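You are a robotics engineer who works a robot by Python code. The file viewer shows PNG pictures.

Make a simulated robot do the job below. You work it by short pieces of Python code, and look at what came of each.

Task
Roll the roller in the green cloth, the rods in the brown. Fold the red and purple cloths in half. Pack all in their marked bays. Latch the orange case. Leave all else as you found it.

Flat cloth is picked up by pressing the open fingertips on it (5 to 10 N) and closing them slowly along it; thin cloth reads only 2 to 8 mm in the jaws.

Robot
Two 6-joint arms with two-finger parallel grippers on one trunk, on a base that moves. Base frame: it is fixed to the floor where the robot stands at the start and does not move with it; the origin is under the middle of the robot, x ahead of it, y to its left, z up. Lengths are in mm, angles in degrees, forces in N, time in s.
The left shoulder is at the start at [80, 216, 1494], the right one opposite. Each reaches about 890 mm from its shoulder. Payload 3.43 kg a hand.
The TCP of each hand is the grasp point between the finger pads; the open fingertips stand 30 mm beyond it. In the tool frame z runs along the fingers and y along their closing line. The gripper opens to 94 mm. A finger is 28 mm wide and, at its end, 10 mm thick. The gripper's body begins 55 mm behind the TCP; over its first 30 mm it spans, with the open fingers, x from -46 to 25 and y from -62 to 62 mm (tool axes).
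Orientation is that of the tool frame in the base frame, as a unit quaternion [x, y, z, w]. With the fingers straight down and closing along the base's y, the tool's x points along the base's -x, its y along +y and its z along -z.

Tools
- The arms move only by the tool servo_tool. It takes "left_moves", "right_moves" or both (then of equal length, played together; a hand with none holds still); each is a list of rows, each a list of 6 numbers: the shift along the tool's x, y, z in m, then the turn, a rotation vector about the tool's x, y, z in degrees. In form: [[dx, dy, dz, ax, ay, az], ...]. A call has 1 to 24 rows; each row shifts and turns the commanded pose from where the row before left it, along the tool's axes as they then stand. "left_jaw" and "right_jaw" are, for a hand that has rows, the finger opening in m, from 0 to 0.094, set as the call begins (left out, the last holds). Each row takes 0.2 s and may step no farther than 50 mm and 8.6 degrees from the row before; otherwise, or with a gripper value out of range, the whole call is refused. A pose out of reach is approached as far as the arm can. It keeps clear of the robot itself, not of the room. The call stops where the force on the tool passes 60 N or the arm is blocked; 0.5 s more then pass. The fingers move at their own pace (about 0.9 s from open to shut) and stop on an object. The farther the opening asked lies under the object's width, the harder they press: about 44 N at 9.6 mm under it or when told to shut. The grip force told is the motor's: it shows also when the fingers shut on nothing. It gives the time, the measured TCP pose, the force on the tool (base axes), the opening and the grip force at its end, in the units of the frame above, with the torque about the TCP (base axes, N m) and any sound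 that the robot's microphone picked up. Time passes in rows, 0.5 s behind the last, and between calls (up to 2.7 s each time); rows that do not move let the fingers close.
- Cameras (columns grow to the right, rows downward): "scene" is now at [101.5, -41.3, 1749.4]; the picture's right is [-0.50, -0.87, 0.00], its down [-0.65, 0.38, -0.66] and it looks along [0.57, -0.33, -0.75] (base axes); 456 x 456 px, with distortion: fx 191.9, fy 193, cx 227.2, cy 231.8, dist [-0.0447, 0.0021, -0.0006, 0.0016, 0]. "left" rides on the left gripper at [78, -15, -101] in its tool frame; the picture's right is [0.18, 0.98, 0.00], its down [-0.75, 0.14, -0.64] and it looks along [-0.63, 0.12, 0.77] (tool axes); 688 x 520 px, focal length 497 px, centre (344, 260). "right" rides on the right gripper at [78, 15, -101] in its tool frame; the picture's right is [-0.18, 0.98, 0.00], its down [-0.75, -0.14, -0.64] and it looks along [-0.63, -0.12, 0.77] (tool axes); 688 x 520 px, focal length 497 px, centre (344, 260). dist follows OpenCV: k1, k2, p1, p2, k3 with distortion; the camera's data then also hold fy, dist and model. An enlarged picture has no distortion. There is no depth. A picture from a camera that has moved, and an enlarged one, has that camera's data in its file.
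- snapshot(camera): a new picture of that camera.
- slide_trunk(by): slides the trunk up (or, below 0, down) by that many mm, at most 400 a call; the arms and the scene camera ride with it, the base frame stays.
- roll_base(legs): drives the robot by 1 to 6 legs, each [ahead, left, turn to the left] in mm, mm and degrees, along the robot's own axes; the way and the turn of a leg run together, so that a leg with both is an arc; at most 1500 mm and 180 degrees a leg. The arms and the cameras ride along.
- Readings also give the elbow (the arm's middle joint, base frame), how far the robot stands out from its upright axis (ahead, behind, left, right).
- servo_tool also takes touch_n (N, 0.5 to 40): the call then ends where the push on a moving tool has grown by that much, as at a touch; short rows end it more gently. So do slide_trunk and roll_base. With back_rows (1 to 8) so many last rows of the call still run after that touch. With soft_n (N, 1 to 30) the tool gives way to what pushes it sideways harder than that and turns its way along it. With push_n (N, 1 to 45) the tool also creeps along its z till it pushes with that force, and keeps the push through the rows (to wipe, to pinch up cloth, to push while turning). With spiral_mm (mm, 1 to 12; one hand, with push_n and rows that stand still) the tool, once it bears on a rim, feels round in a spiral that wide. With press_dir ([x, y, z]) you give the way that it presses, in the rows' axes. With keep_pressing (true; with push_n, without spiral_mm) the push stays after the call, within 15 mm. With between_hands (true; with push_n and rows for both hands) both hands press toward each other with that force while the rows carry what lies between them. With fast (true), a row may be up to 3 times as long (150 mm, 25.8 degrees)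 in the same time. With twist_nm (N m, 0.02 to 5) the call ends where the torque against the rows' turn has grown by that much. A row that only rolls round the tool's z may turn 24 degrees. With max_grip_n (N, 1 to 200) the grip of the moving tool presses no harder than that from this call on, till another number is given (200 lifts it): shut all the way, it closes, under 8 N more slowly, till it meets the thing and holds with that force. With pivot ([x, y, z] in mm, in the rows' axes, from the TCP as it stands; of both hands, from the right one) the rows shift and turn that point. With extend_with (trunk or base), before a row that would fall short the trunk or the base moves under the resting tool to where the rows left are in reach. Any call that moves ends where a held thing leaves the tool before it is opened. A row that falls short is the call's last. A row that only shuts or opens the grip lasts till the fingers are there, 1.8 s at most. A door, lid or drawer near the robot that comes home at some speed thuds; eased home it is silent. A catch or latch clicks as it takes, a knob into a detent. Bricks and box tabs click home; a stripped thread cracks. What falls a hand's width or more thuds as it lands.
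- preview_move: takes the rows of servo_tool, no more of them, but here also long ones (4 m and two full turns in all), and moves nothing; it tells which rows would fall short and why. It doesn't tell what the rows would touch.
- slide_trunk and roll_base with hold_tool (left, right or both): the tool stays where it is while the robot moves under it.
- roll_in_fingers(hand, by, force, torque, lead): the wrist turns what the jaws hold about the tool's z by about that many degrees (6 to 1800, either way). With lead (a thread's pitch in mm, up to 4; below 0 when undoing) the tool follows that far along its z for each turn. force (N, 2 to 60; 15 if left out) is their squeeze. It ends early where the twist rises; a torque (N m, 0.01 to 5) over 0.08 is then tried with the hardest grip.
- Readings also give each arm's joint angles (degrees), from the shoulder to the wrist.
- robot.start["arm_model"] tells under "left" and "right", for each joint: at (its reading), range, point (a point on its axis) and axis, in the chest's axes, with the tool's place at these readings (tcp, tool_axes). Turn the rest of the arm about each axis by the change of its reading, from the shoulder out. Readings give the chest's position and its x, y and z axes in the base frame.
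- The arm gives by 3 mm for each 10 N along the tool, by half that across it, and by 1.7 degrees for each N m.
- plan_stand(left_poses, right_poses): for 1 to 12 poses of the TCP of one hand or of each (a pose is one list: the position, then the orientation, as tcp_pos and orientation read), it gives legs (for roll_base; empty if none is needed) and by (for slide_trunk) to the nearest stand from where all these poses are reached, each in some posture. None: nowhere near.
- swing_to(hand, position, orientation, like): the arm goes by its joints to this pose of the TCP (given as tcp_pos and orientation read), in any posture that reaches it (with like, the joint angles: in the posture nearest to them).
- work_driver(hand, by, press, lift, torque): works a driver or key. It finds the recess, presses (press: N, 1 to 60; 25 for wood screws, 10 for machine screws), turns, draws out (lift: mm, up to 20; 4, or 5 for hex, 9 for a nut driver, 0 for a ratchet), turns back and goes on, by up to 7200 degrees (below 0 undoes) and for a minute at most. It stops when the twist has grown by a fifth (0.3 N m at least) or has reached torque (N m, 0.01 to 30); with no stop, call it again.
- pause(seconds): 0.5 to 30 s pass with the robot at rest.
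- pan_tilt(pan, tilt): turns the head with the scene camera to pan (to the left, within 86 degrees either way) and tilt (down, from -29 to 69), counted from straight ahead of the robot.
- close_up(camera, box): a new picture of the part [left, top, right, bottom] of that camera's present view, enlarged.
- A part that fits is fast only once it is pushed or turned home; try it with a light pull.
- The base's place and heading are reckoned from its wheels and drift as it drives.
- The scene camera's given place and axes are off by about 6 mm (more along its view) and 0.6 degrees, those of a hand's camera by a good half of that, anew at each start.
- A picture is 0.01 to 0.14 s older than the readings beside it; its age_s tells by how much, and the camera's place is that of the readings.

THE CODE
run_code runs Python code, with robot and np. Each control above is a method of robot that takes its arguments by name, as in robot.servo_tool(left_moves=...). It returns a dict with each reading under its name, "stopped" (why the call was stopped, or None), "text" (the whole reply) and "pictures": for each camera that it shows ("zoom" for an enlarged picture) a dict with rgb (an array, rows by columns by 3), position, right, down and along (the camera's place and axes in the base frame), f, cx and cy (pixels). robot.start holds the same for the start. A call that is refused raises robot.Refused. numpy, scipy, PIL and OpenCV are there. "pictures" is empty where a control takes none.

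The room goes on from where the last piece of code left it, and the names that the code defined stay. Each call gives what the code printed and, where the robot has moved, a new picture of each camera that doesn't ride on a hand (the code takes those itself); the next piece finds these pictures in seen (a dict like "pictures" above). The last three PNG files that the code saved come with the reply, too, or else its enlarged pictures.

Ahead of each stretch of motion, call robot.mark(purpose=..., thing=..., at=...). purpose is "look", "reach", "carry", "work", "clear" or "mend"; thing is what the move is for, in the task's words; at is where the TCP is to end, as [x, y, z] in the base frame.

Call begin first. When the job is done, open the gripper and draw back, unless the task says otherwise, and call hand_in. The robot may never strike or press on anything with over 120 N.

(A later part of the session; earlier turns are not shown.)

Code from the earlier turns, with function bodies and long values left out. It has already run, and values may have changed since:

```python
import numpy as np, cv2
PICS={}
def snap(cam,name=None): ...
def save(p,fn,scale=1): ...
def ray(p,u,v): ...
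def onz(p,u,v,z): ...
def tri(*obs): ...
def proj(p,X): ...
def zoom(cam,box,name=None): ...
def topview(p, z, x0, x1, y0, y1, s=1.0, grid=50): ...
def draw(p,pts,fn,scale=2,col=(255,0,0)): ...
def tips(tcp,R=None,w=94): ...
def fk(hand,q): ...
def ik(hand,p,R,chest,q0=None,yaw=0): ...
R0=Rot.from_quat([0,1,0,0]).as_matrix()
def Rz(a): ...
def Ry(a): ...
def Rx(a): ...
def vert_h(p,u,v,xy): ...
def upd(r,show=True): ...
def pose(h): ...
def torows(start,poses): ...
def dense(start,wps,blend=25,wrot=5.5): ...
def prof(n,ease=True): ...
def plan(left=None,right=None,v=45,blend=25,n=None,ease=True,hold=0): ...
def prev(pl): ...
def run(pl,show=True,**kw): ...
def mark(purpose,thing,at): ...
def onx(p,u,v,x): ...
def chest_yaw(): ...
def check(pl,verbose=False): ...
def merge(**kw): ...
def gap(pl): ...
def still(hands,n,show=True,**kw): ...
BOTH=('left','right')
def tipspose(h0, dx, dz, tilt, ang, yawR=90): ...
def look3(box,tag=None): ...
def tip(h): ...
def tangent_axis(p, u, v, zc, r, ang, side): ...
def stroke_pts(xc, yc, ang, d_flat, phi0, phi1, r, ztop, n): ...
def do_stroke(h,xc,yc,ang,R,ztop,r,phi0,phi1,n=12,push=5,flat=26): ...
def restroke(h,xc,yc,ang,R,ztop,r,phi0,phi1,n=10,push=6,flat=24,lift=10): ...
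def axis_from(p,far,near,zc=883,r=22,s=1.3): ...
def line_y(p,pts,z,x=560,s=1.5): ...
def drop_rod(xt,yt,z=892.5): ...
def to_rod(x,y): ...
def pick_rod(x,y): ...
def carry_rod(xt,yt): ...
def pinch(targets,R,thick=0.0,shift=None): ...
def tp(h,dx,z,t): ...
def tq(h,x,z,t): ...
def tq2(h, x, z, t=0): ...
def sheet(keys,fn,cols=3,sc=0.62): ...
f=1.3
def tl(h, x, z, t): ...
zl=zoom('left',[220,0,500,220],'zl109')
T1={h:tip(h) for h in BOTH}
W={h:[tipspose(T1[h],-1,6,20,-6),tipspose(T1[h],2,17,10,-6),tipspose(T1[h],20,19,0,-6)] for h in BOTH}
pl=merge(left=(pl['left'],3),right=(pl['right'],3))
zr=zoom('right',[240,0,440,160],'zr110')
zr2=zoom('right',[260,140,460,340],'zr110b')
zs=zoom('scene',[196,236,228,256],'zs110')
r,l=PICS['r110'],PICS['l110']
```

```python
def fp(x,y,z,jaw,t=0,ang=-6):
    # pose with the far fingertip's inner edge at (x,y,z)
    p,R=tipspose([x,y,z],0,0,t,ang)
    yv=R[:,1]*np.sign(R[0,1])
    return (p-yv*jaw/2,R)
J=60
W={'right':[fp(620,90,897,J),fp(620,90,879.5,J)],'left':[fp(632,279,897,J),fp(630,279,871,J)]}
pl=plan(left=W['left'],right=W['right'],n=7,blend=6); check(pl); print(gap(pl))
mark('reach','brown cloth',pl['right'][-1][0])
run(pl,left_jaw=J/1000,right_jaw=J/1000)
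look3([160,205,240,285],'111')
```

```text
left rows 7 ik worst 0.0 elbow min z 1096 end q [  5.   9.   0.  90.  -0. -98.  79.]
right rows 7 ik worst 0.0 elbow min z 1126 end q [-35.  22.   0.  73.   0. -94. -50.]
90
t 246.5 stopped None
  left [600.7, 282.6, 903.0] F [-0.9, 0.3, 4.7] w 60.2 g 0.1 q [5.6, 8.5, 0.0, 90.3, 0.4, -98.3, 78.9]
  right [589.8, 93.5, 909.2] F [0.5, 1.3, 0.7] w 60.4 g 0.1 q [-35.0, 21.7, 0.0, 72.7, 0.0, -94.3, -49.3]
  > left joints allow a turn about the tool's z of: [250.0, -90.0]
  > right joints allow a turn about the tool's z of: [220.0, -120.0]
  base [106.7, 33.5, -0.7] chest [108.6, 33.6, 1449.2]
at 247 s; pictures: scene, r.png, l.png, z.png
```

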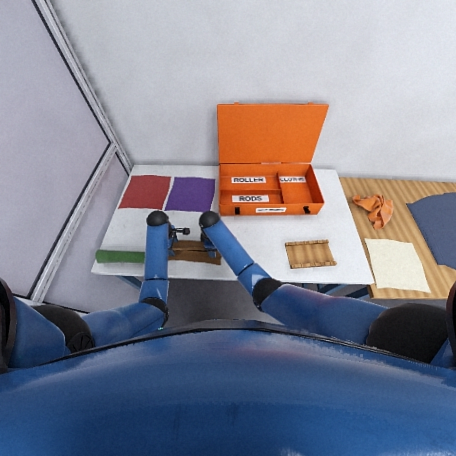

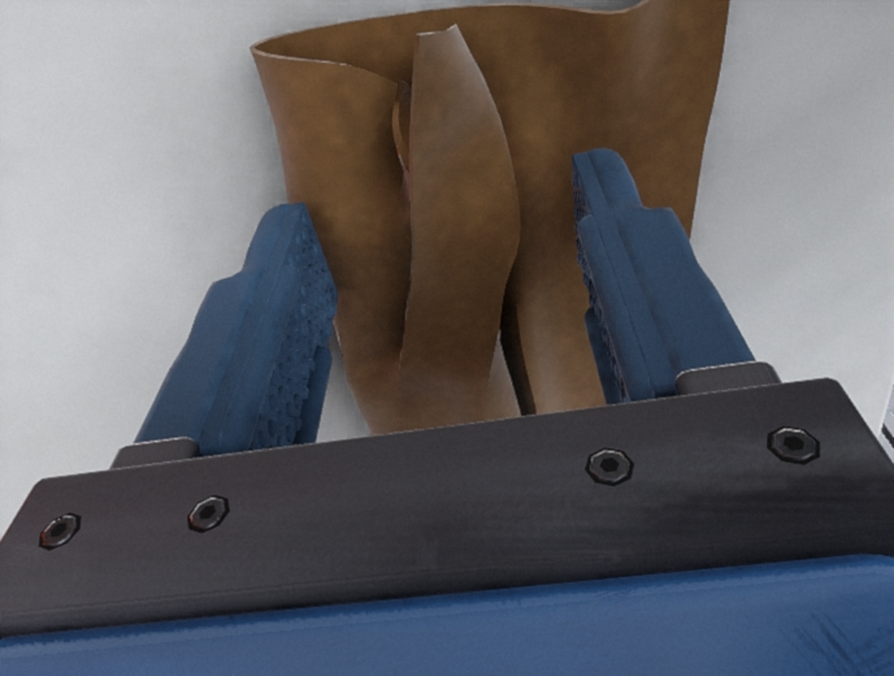

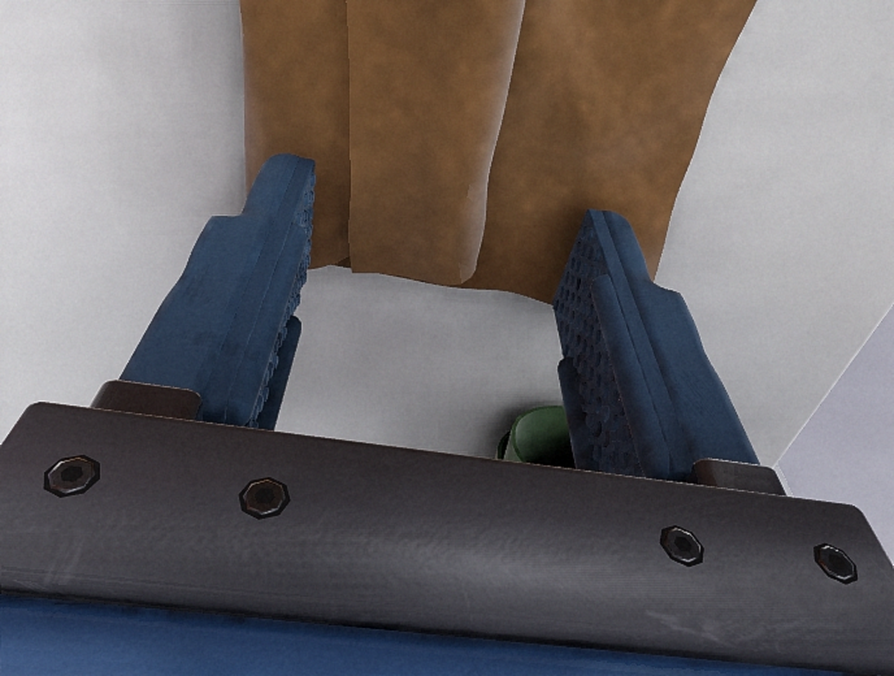

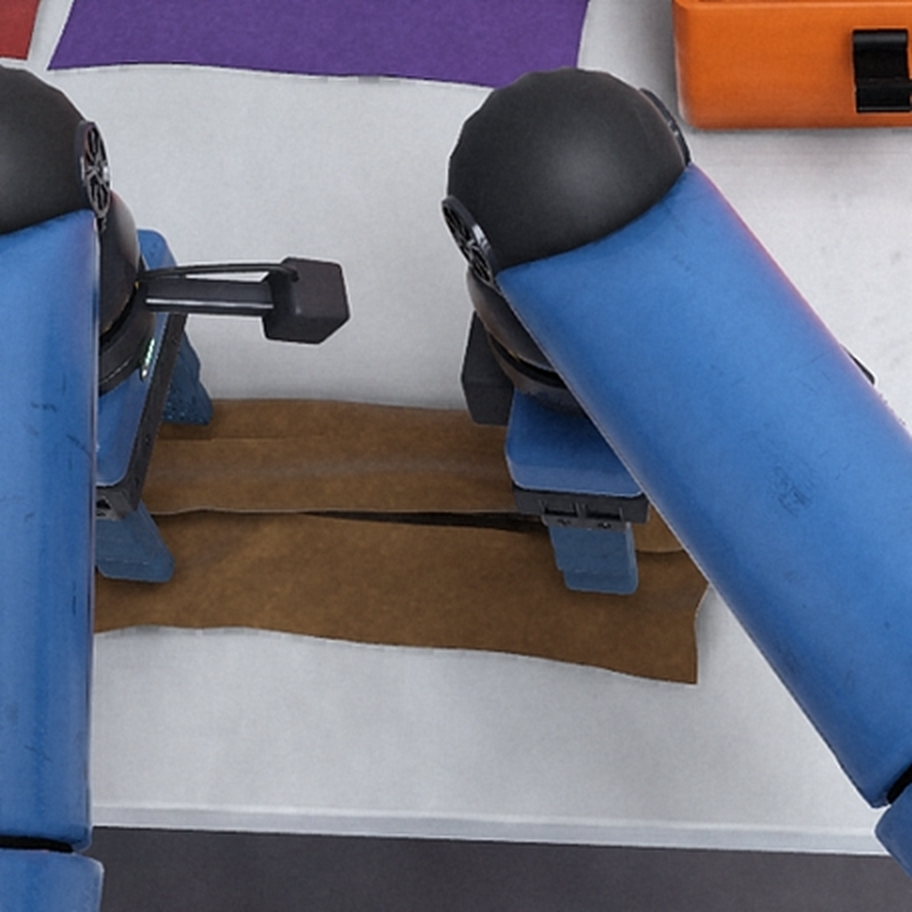

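```python
r,l=PICS['r111'],PICS['l111']
print('R',{nm:onz(r,u/f,v/f,zz).round(1) for nm,(u,v,zz) in dict(hem=(411,230,882),hem2=(402,370,877),A=(519,230,868),far=(290,200,868)).items()})
print('L',{nm:onz(l,u/f,v/f,zz).round(1) for nm,(u,v,zz) in dict(hem=(350,170,876),corner=(352,271,872),A=(487,190,866),Ac=(470,283,864)).items()})
W={'right':[fp(606,91,879,J),fp(590,93,878.5,J),fp(575,94.5,879,J),fp(556,96.5,876,J)],
   'left':[fp(629,283,871,J),fp(617,284,870,J),fp(603,285.5,872,J),fp(590,287,876,J),fp(570,289,875,J)]}
pl=plan(left=W['left'],right=W['right'],n=9,blend=3,ease=False); check(pl); print(gap(pl))
mark('work','brown cloth',pl['right'][-1][0])
run(pl)
look3([160,215,240,295],'112')
```

```text
R {'hem': array([596.3,  86.2, 882. ]), 'hem2': array([614.6, 131. , 877. ]), 'A': array([573.6, 101.7, 868. ]), 'far': array([625.2,  77.4, 868. ])}
L {'hem': array([622.2, 265.5, 876. ]), 'corner': array([622.7, 294. , 872. ]), 'A': array([591.7, 272.7, 866. ]), 'Ac': array([592.9, 300.7, 864. ])}
left rows 9 ik worst 0.0 elbow min z 1087 end q [   8.   -1.    0.  101.   -0. -101.   77.]
right rows 9 ik worst 0.0 elbow min z 1106 end q [-40.  14.   0.  84.   0. -97. -44.]
111
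t 249.0 stopped None
  left [539.5, 292.0, 903.3] F [0.9, 0.2, 0.0] w 60.2 g 0.0 q [7.4, -0.5, 0.0, 101.1, -0.6, -101.0, 77.4]
  right [525.6, 98.7, 906.6] F [0.3, 1.3, 1.2] w 60.4 g 0.0 q [-40.2, 13.6, 0.0, 84.1, 0.2, -97.8, -44.6]
  > left joints allow a turn about the tool's z of: [250.0, -90.0]
  > right joints allow a turn about the tool's z of: [210.0, -120.0]
  base [106.7, 33.5, -0.7] chest [108.6, 33.8, 1449.1]
at 249 s; pictures: scene, r.png, l.png, z.png
```

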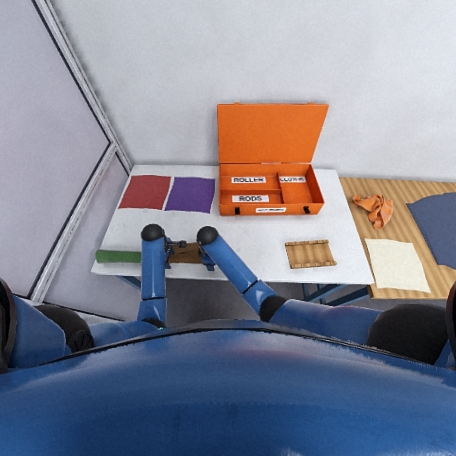

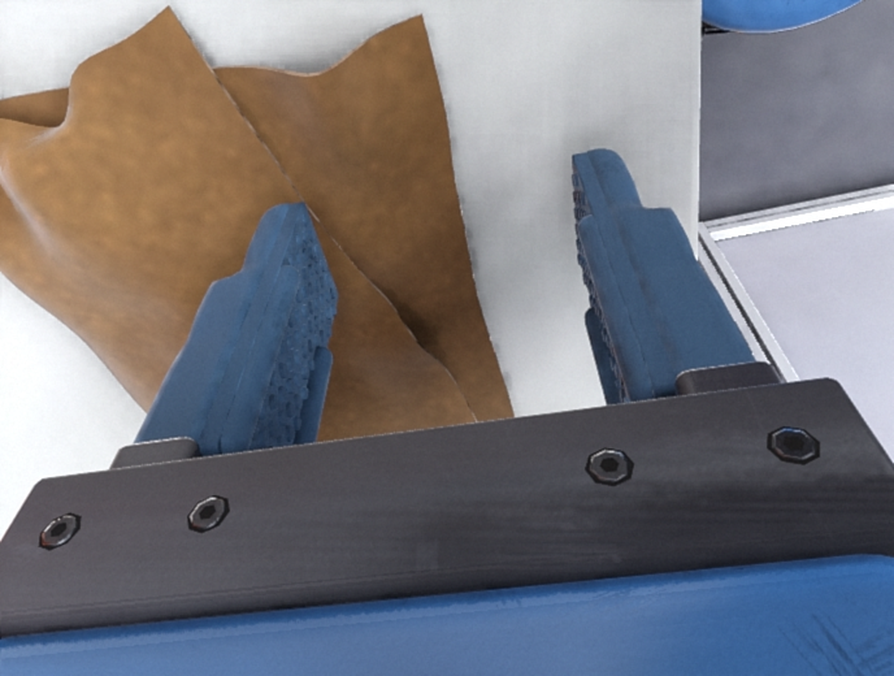

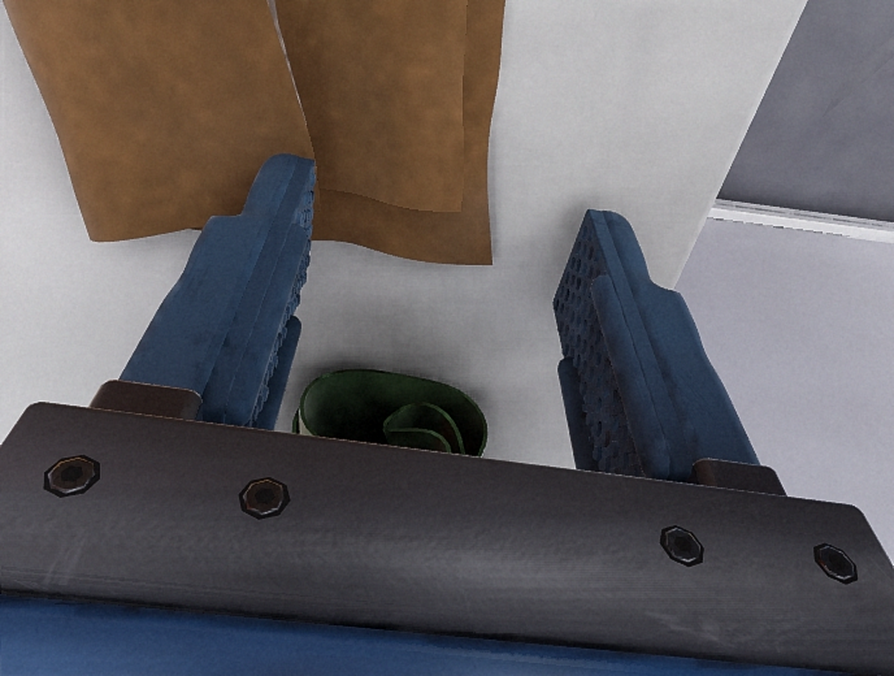

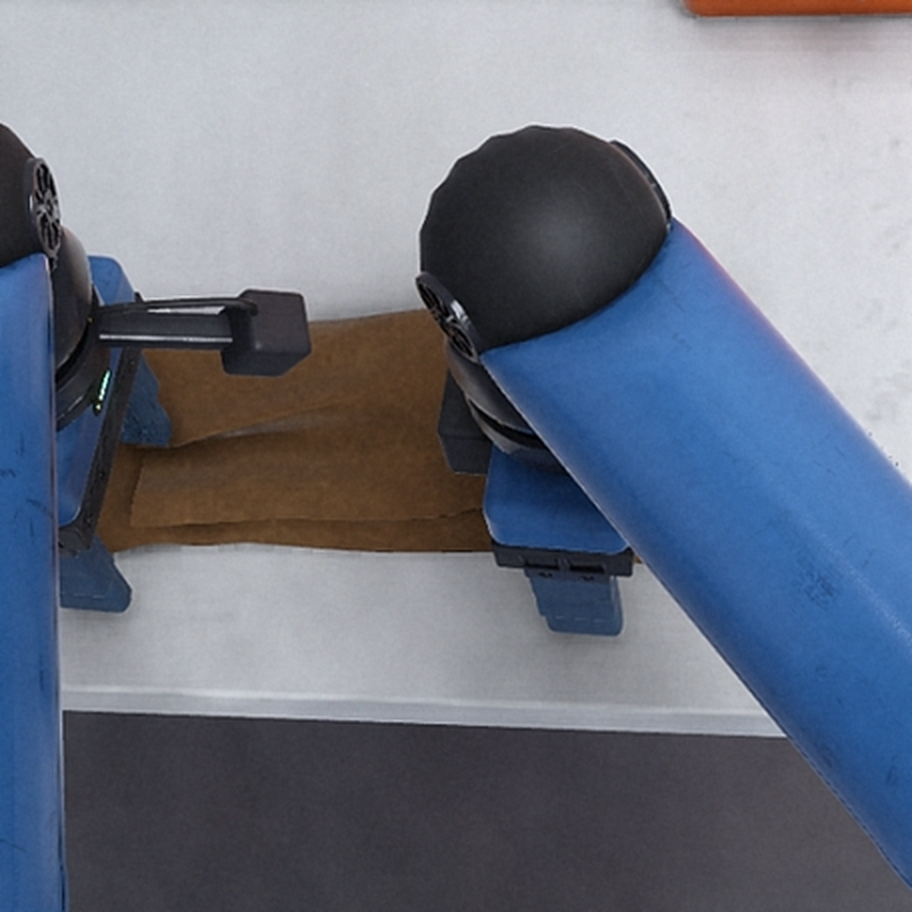

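```python
r,l,z=PICS['r112'],PICS['l112'],PICS['z112']
save(np.hstack([topview(r,865,490,680,20,330,2.2,20),topview(l,865,490,680,20,330,2.2,20)]),'t.png')
save(topview(z,865,490,680,20,330,3.5,20),'t2.png')
```

```text
at 249 s; pictures: t.png, t2.png
```

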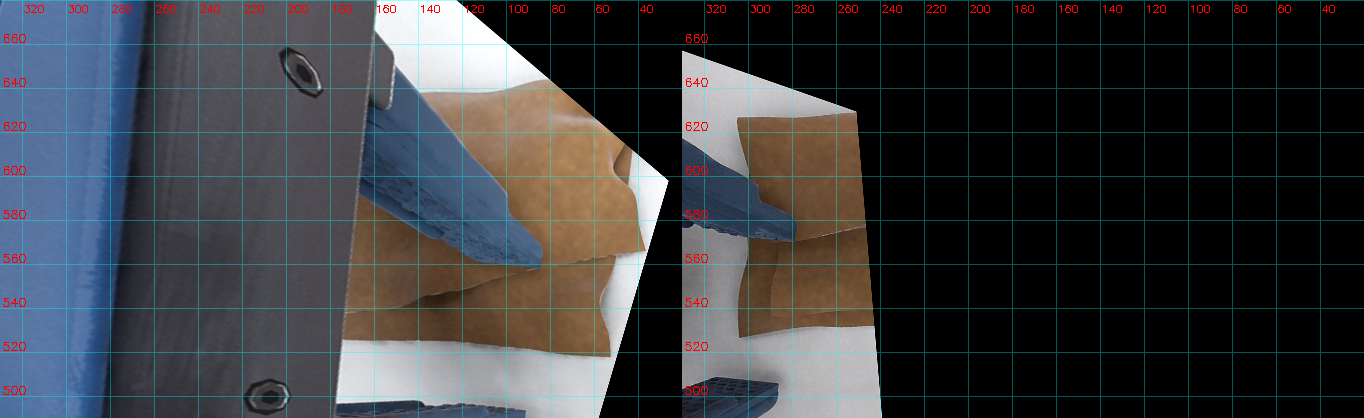

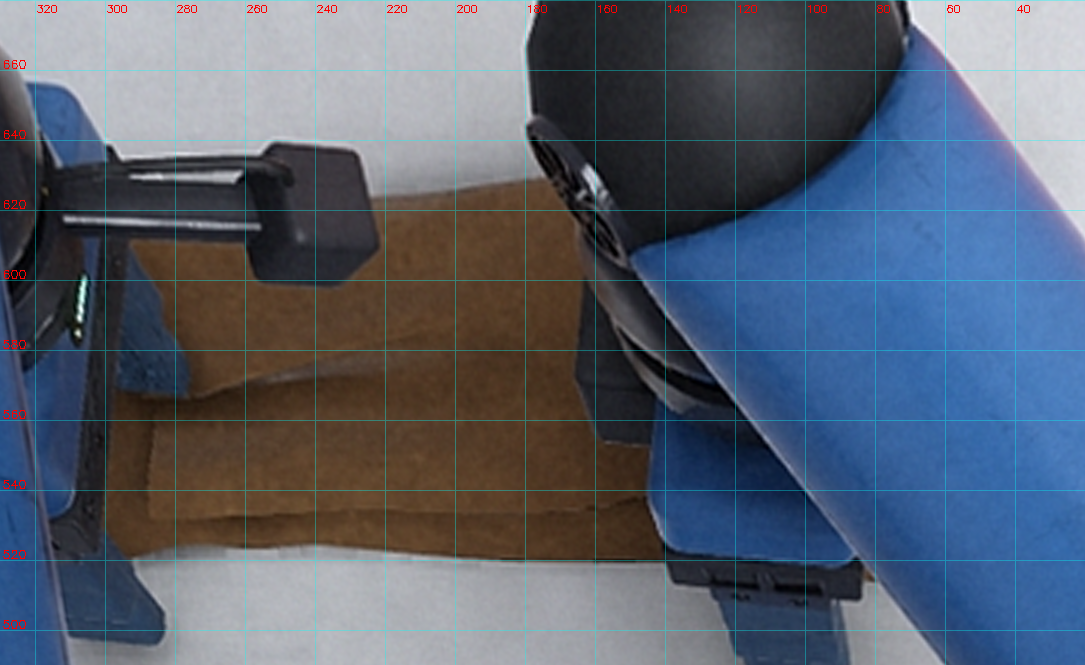

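```python
T1={h:tip(h) for h in BOTH}
W={'right':[tipspose(T1['right'],2,22,0,-6),tipspose([598,86,897],0,0,0,-3)],'left':[tipspose(T1['left'],2,25,0,-6),tipspose([592,254,897],0,0,0,-3)]}
pl=plan(left=W['left'],right=W['right'],n=7,blend=8); check(pl); print(gap(pl))
mark('reach','rods',pl['right'][-1][0])
run({h:ps[:2] for h,ps in pl.items()},show=False) if False else None
run(pl,left_jaw=0.06,right_jaw=0.06)
look3([160,210,240,290],'113')
```

```text
left rows 7 ik worst 0.0 elbow min z 1087 end q [   1.    7.    0.   96.   -0. -103.   86.]
right rows 7 ik worst 0.0 elbow min z 1106 end q [-34.  22.   0.  75.   0. -97. -54.]
85
t 250.9 stopped None
  left [592.2, 253.7, 926.7] F [-0.1, -1.0, -1.4] w 60.2 g 0.2 q [1.4, 7.5, 0.0, 95.9, 0.1, -103.5, 86.0]
  right [599.7, 85.7, 926.8] F [-1.7, 1.3, 0.5] w 60.4 g 0.0 q [-33.5, 22.5, 0.0, 74.8, 0.3, -97.4, -54.2]
  > left joints allow a turn about the tool's z of: [250.0, -80.0]
  > right joints allow a turn about the tool's z of: [220.0, -110.0]
  base [106.7, 33.5, -0.7] chest [109.5, 33.9, 1449.1]
at 251 s; pictures: scene, r.png, l.png, z.png
```

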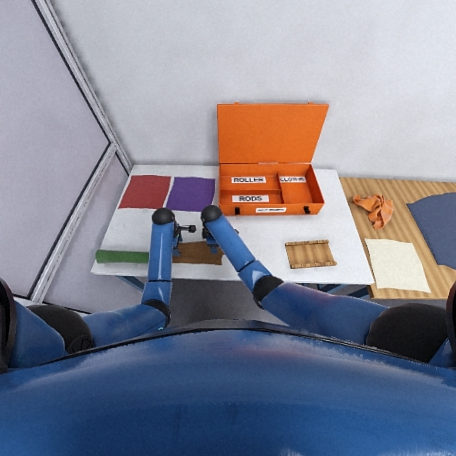

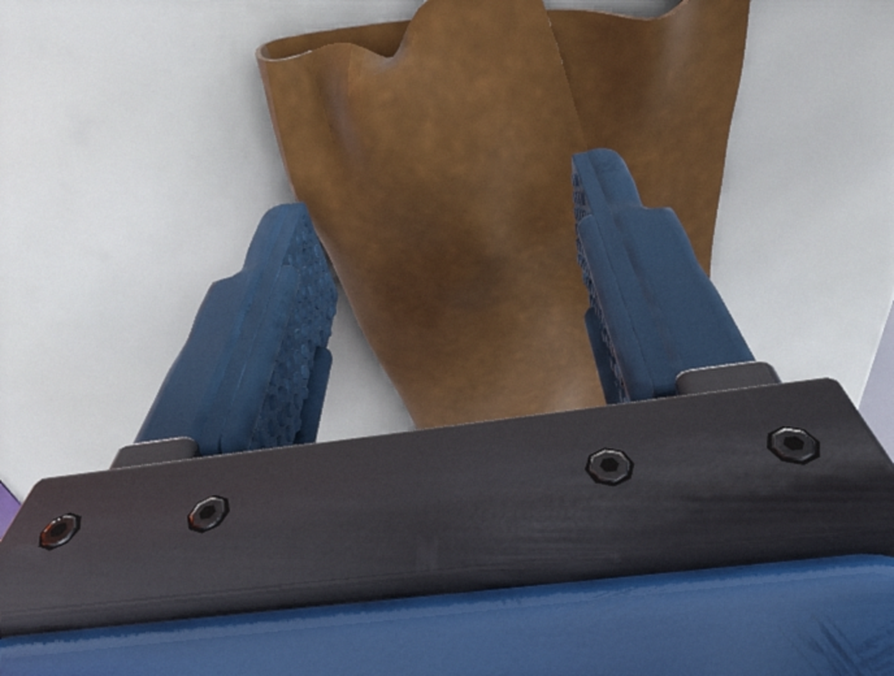

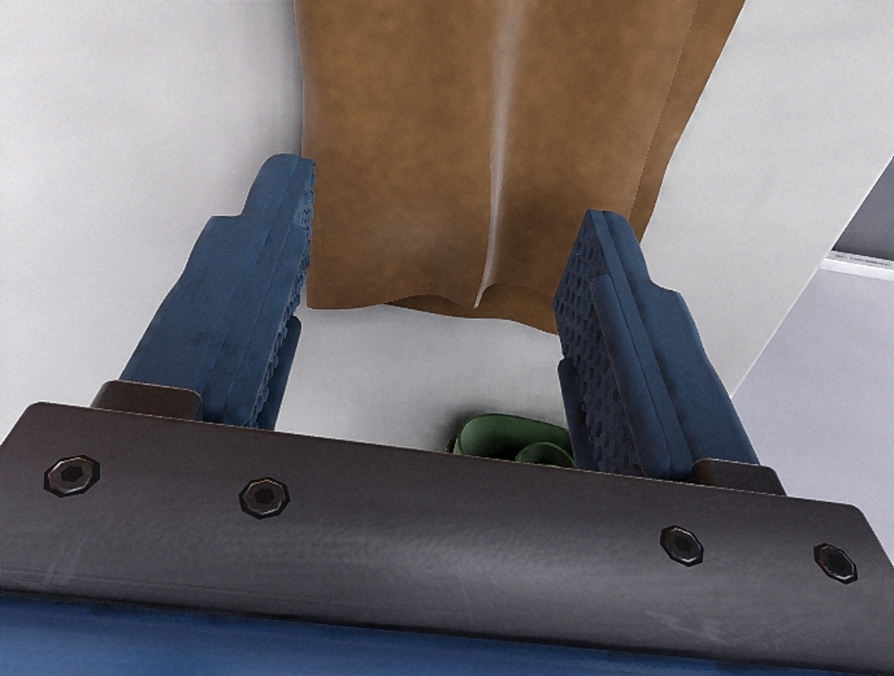

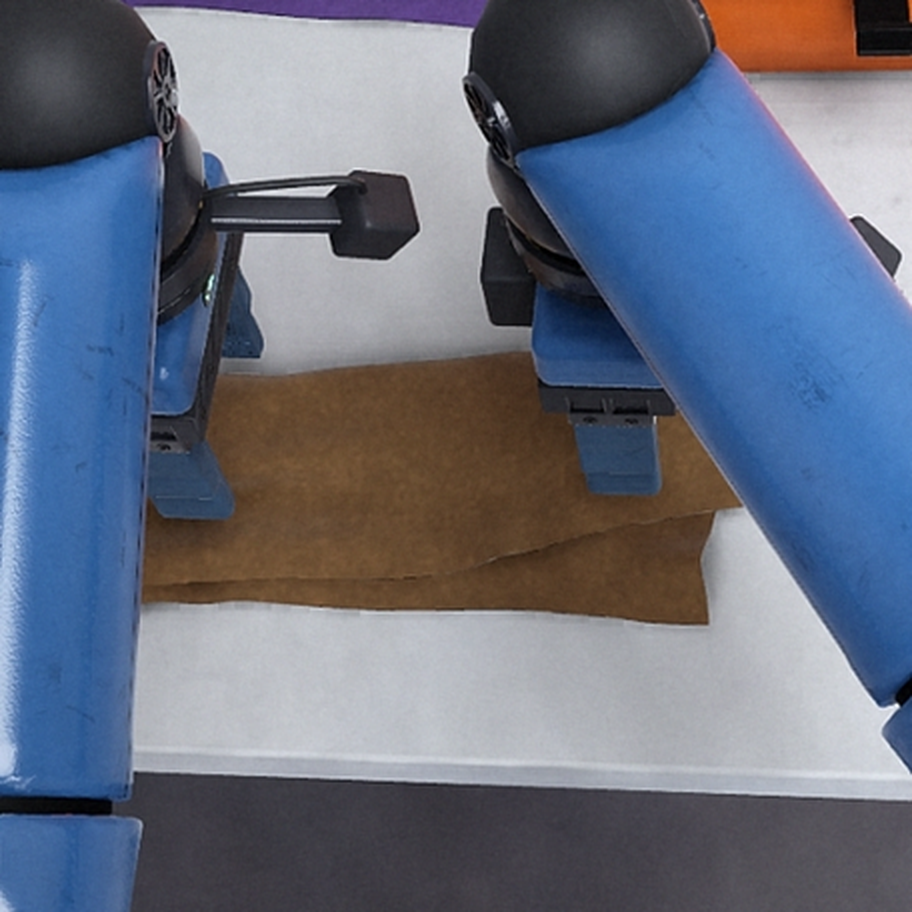

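```python
from scipy import ndimage as ndi
def brownmask(rgb):
    a=rgb.astype(np.float32); return (a[...,0]>a[...,2]*1.25)&(a[...,0]>a[...,1]*1.1)&(a[...,0]>40)
def sweep(pa,pb,x0,x1,y0,y1,zs,s=1.5,win=7,mask=brownmask):
    best=None; sc=[]
    for zz in zs:
        A=topview(pa,zz,x0,x1,y0,y1,s,0); B=topview(pb,zz,x0,x1,y0,y1,s,0)
        m=ndi.binary_erosion(mask(A)&mask(B),iterations=2).astype(np.float32)
        def hp(I):
            g=np.log(I.astype(np.float32).sum(-1)+5)
            gs=lambda v,k: ndi.gaussian_filter(v*m,k)/(ndi.gaussian_filter(m,k)+1e-6)
            return (gs(g,0.8*s)-gs(g,3.5*s))*m
        a,b=hp(A),hp(B); G=lambda v: ndi.gaussian_filter(v,(win*s*0.55,win*s*1.2))
        c=G(a*b)/np.sqrt(G(a*a)*G(b*b)+1e-12); c[G(m)<0.4]=-1
        sc.append(c)
    sc=np.array(sc); return np.array(zs)[sc.argmax(0)],sc.max(0)
zs=np.arange(860,888,0.5)
for nm,(pa,pb,y0,y1) in dict(R=(PICS['r112'],PICS['r113'],50,170),L=(PICS['l112'],PICS['l113'],210,310)).items():
    H,C=sweep(pa,pb,530,650,y0,y1,zs)
    print(nm)
    for y in range(y0+10,y1,15):
        j=int((y1-y)*1.5)
        print(y,' '.join(('%d:%2.0f'%(x,H[int((650-x)*1.5),j]-860) if C[int((650-x)*1.5),j]>0.5 else '%d: -'%x) for x in range(555,642,6)))
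```

```text
R
60 555: - 561: 0 567: 0 573: 0 579: 0 585: 0 591: 2 597: 8 603:10 609: - 615: - 621: - 627: - 633: - 639: -
75 555: - 561: - 567: - 573:23 579: 1 585: 4 591: 8 597:10 603:12 609:13 615: - 621: - 627: - 633: - 639: -
90 555: 0 561: - 567: - 573: - 579:20 585: - 591: - 597:11 603:12 609: - 615: - 621: - 627: - 633: - 639: -
105 555: - 561: - 567: - 573: - 579: - 585: - 591: - 597: - 603:12 609: - 615:11 621:11 627:10 633: 8 639: -
120 555: - 561: - 567: - 573: - 579: - 585: - 591: - 597: - 603: - 609: - 615:11 621:10 627: 9 633: 6 639: 0
135 555: - 561: - 567: - 573: - 579: - 585: - 591: - 597: - 603: - 609: - 615: - 621: - 627: - 633: - 639: -
150 555: - 561: - 567: - 573: - 579: - 585: - 591: - 597: - 603: - 609: - 615: - 621: - 627: - 633: - 639: -
165 555: - 561: - 567: - 573: - 579: 2 585: 4 591: - 597: - 603: - 609: - 615: - 621: - 627: - 633: - 639: -
L
220 555: - 561: - 567: - 573: - 579: - 585: - 591: - 597: - 603: - 609: - 615: - 621: - 627: - 633: - 639: -
235 555: - 561: - 567: - 573: - 579: - 585: - 591: - 597: - 603: - 609: - 615: - 621: - 627: - 633: - 639: -
250 555: - 561: - 567: - 573: - 579: - 585: - 591: - 597: - 603: - 609: - 615: - 621: - 627: - 633: - 639: -
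265 555: - 561: - 567: 6 573: 4 579: 4 585: - 591: - 597: - 603: - 609: - 615: - 621: - 627: - 633: - 639: -
280 555: - 561: 6 567: 5 573: 2 579: - 585: - 591: - 597: - 603: - 609: - 615: - 621: - 627: - 633: - 639: -
295 555: 4 561: 4 567: 2 573: - 579: - 585: - 591: 0 597:10 603:10 609: - 615: - 621: - 627: - 633: - 639: -
at 251 s; pictures: none, as the robot has not moved
```

```python
RB3=Rz(87)@R0
S={'right':np.array([600,87,904.5]),'left':np.array([586.5,253,904.5])}
mark('work','rods',[650,85,904])
run(plan(**{h:[(S[h]+[0,0,8],RB3)] for h in BOTH},n=3),left_jaw=0.012,right_jaw=0.012,show=False)
run(plan(**{h:[(S[h]+[0,0,-0.5],RB3)] for h in BOTH},n=2),left_jaw=0.008,right_jaw=0.008,show=False)
still(BOTH,3,push_n=5)
save(snap('right'),'r.png',1.3); save(snap('left'),'l.png',1.3)
```

```text
t 254.2 stopped None
  left [587.0, 253.5, 904.0] F [-1.2, -1.7, 4.4] w 8.3 g 0.1 q [1.4, 6.3, 0.0, 93.2, 0.1, -99.3, 86.1]
  right [599.8, 86.8, 903.9] F [0.7, 1.3, 7.1] w 7.0 g 0.0 q [-33.7, 22.6, 0.0, 70.4, 0.0, -92.7, -54.0]
  > left joints allow a turn about the tool's z of: [250.0, -80.0]
  > right joints allow a turn about the tool's z of: [220.0, -110.0]
  base [106.7, 33.5, -0.7] chest [108.2, 33.7, 1449.2]
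at 254 s; pictures: scene, r.png, l.png
```

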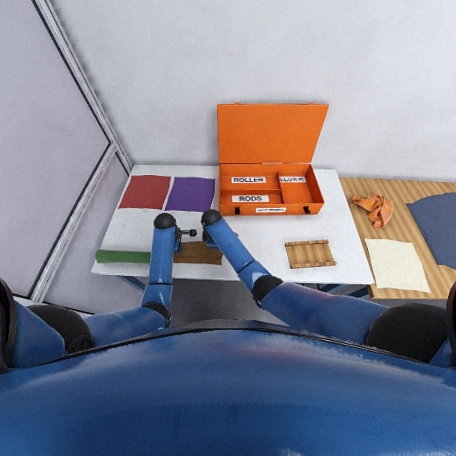

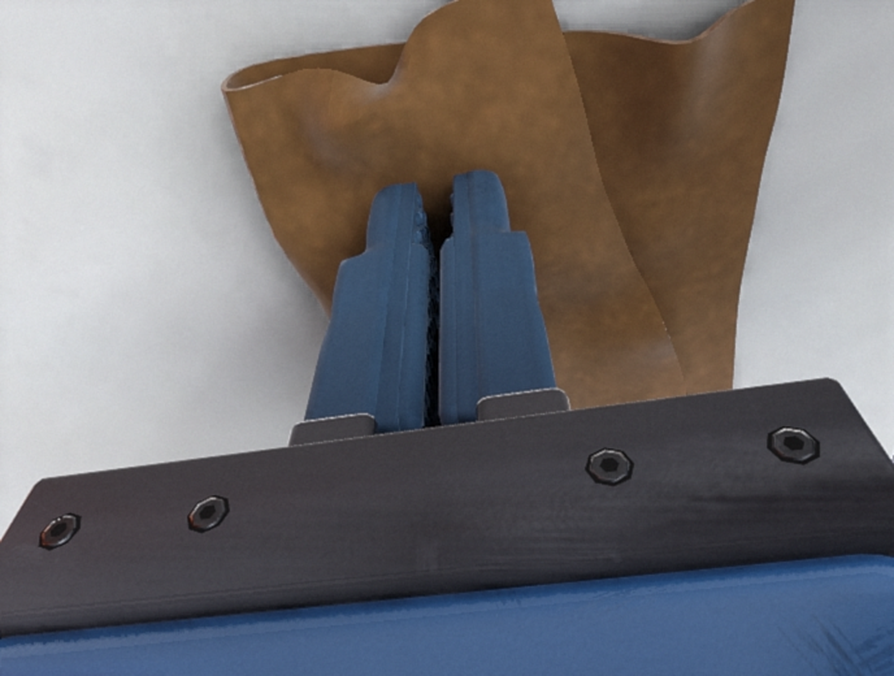

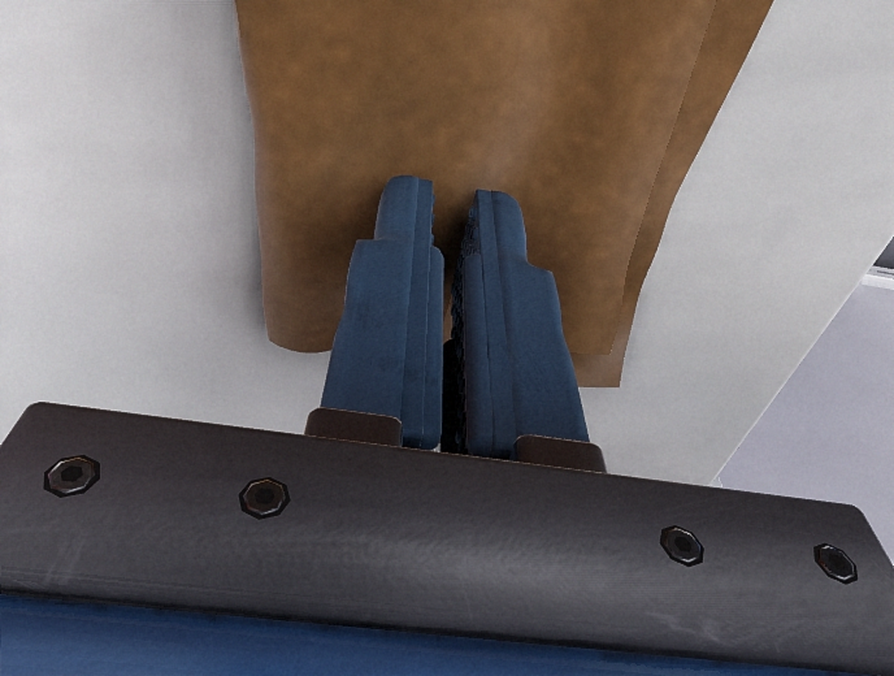

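```python
D={'left':78,'right':47}
pl=plan(**{h:[(pose(h)[0]+Rz(-2)@[D[h],0,0],RB3)] for h in BOTH},n=20); check(pl); print(gap(pl))
mark('work','rods',pl['right'][-1][0])
run(pl,push_n=5)
look3([160,210,240,290],'114')
```

```text
left rows 20 ik worst 0.0 elbow min z 1094 end q [  1.  19.   0.  75.  -0. -95.  87.]
right rows 20 ik worst 0.0 elbow min z 1130 end q [-31.  31.   0.  57.   0. -88. -57.]
84
t 258.7 stopped None
  left [665.8, 250.9, 903.9] F [-0.5, 1.1, 4.2] w 8.3 g 0.2 q [0.9, 19.7, 0.0, 74.8, -0.1, -94.9, 86.7]
  right [646.3, 84.8, 904.0] F [-0.8, 2.4, 5.7] w 7.0 g 0.0 q [-30.8, 30.4, 0.0, 57.9, 0.1, -88.0, -56.9]
  > left joints allow a turn about the tool's z of: [250.0, -80.0]
  > right joints allow a turn about the tool's z of: [230.0, -110.0]
  base [106.7, 33.5, -0.7] chest [107.9, 33.5, 1449.1]
at 259 s; pictures: scene, r.png, l.png, z.png
```

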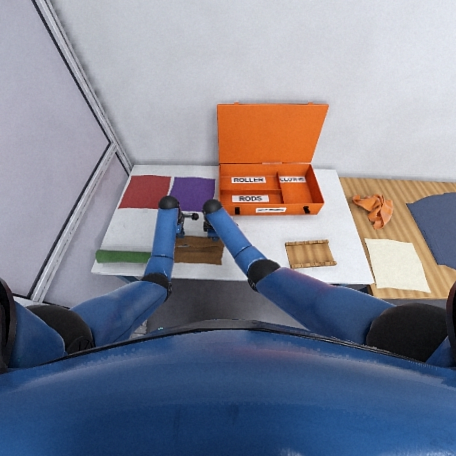

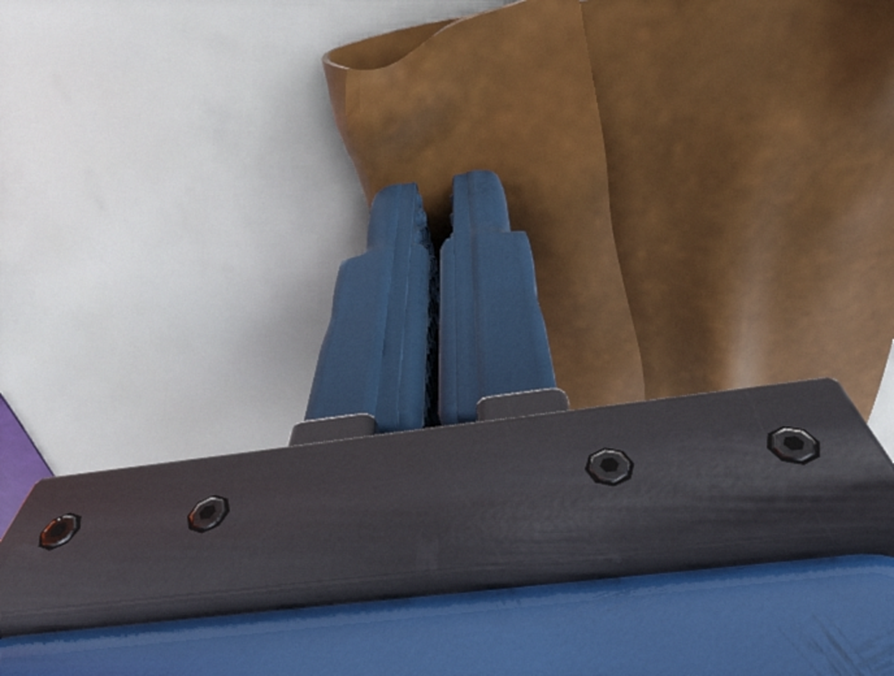

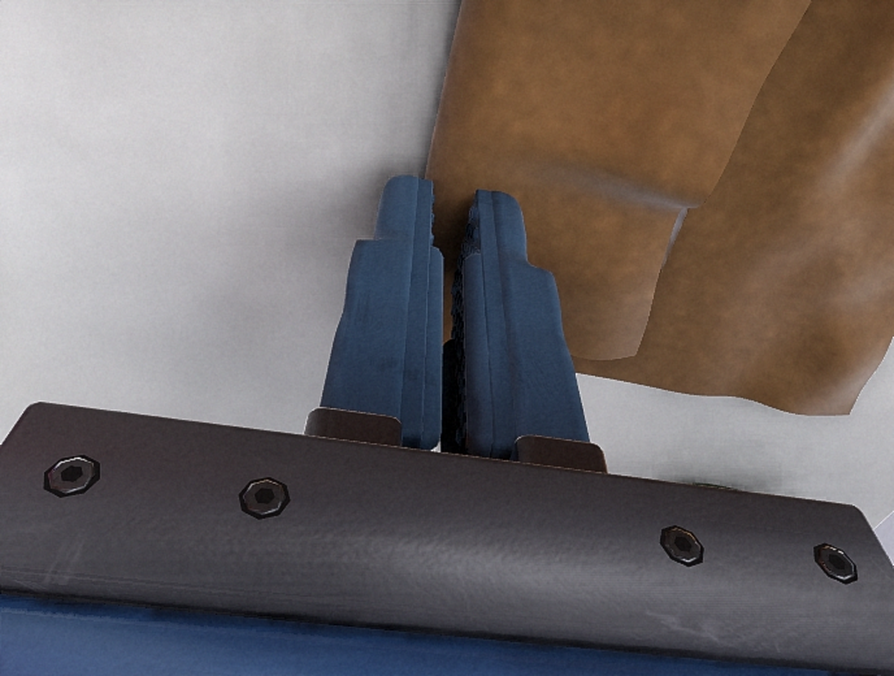

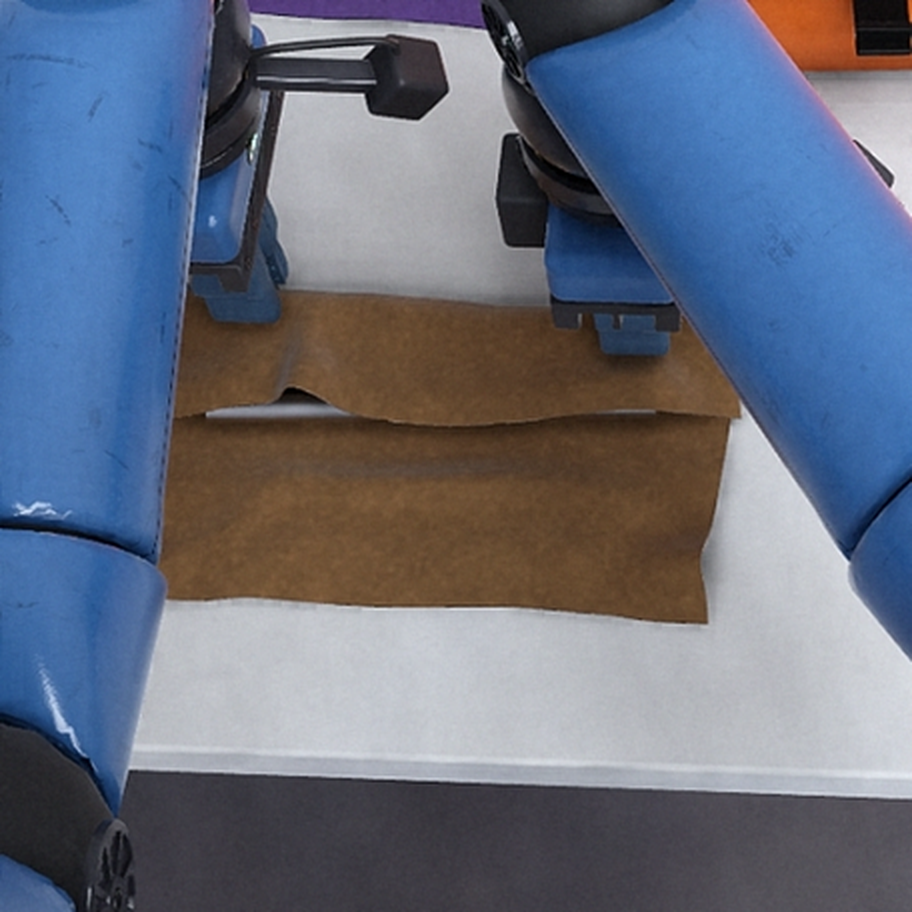

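```python
r,l,z=PICS['r114'],PICS['l114'],PICS['z114']
zs=zoom('scene',[174,232,228,262],'zs114'); save(zs,'z.png',2)
save(topview(zs,867.5,510,690,30,310,3.5,20),'t2.png')
save(np.hstack([topview(r,872,570,690,30,170,3.5,10),topview(l,872,570,690,180,320,3.5,10)]),'t.png')
```

```text
at 259 s; pictures: z.png, t2.png, t.png
```

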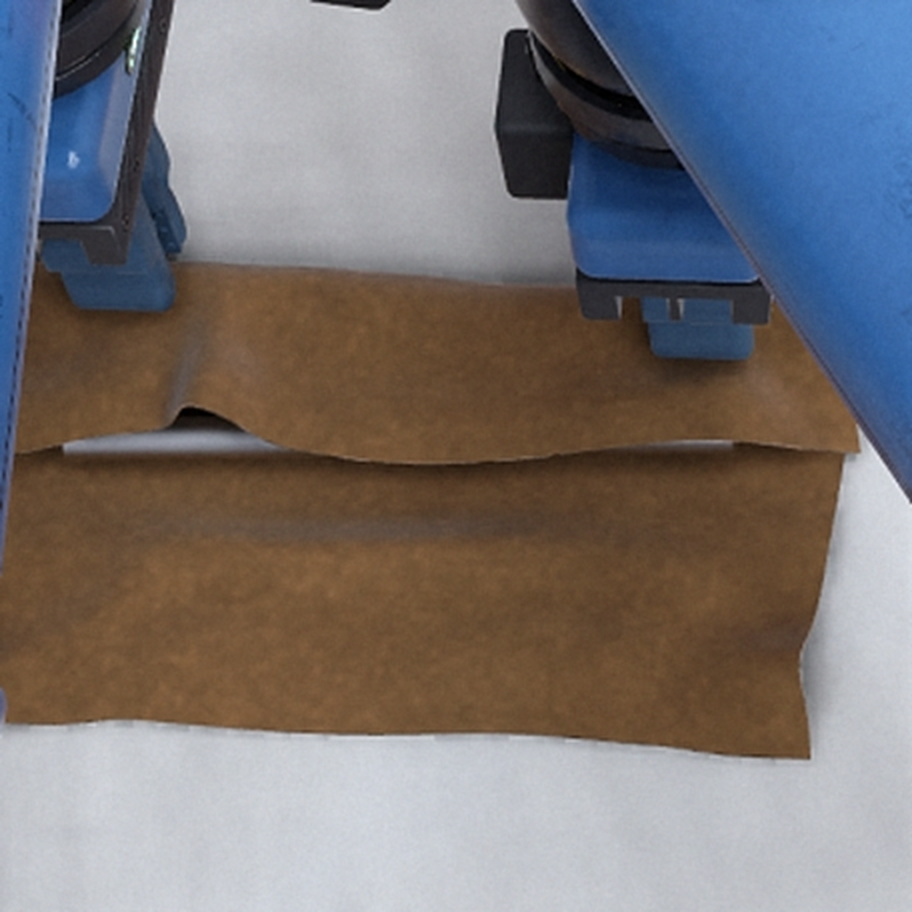

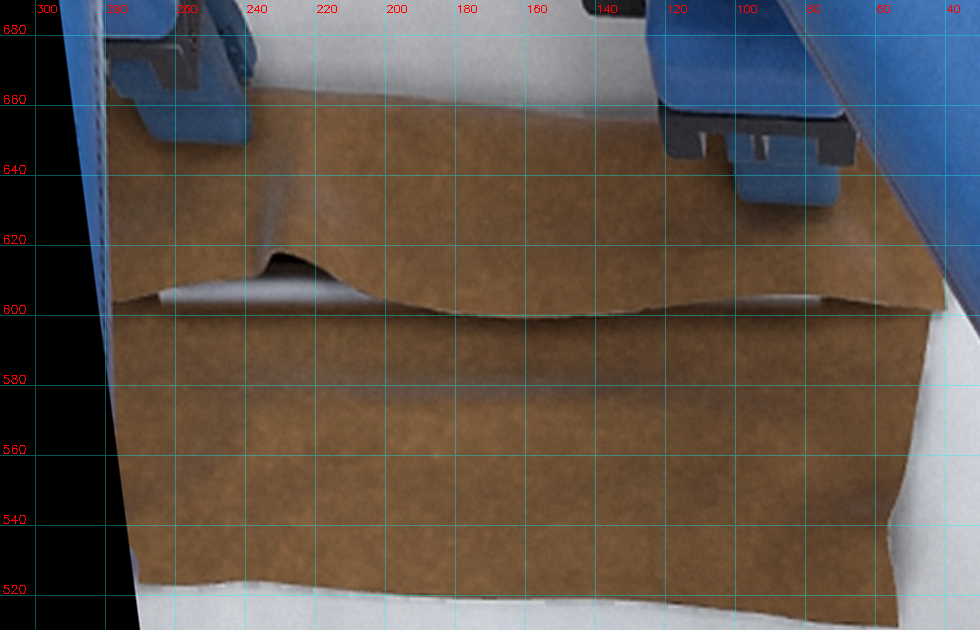

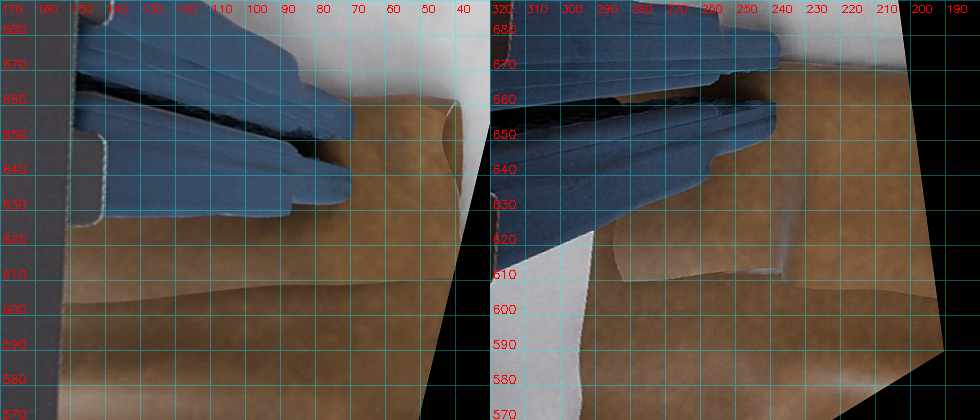

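```python
C={'right':np.array([633,87.]),'left':np.array([637.5,252.])}; JJ={'right':0.061,'left':0.070}
mark('reach','rods',[633,87,892.3])
run(plan(**{h:[(pose(h)[0]+[0,0,12],RB3)] for h in BOTH},n=2),show=False)
W={h:[([*C[h],917],RB3),([*C[h],892.4],RB3)] for h in BOTH}
pl=plan(left=W['left'],right=W['right'],n=8,blend=6); check(pl); print(gap(pl))
run({h:ps[:4] for h,ps in pl.items()},left_jaw=JJ['left'],right_jaw=JJ['right'],show=False)
run({h:ps[4:] for h,ps in pl.items()})
look3([160,210,240,290],'115')
```

```text
left rows 8 ik worst 0.0 elbow min z 1108 end q [  1.  15.   0.  80.  -0. -95.  87.]
right rows 8 ik worst 0.0 elbow min z 1147 end q [-32.  29.   0.  59.   0. -87. -56.]
84
t 262.6 stopped None
  left [637.7, 252.5, 891.9] F [0.1, 0.9, 0.8] w 69.8 g 0.1 q [1.1, 14.4, 0.0, 80.3, 0.0, -94.7, 86.4]
  right [633.5, 87.3, 892.7] F [-0.1, 0.2, 1.1] w 61.0 g 0.0 q [-31.6, 28.8, 0.0, 58.6, 0.3, -87.5, -55.6]
  > left joints allow a turn about the tool's z of: [250.0, -80.0]
  > right joints allow a turn about the tool's z of: [220.0, -110.0]
  base [106.7, 33.5, -0.7] chest [109.3, 33.9, 1449.1]
at 263 s; pictures: scene, r.png, l.png, z.png
```

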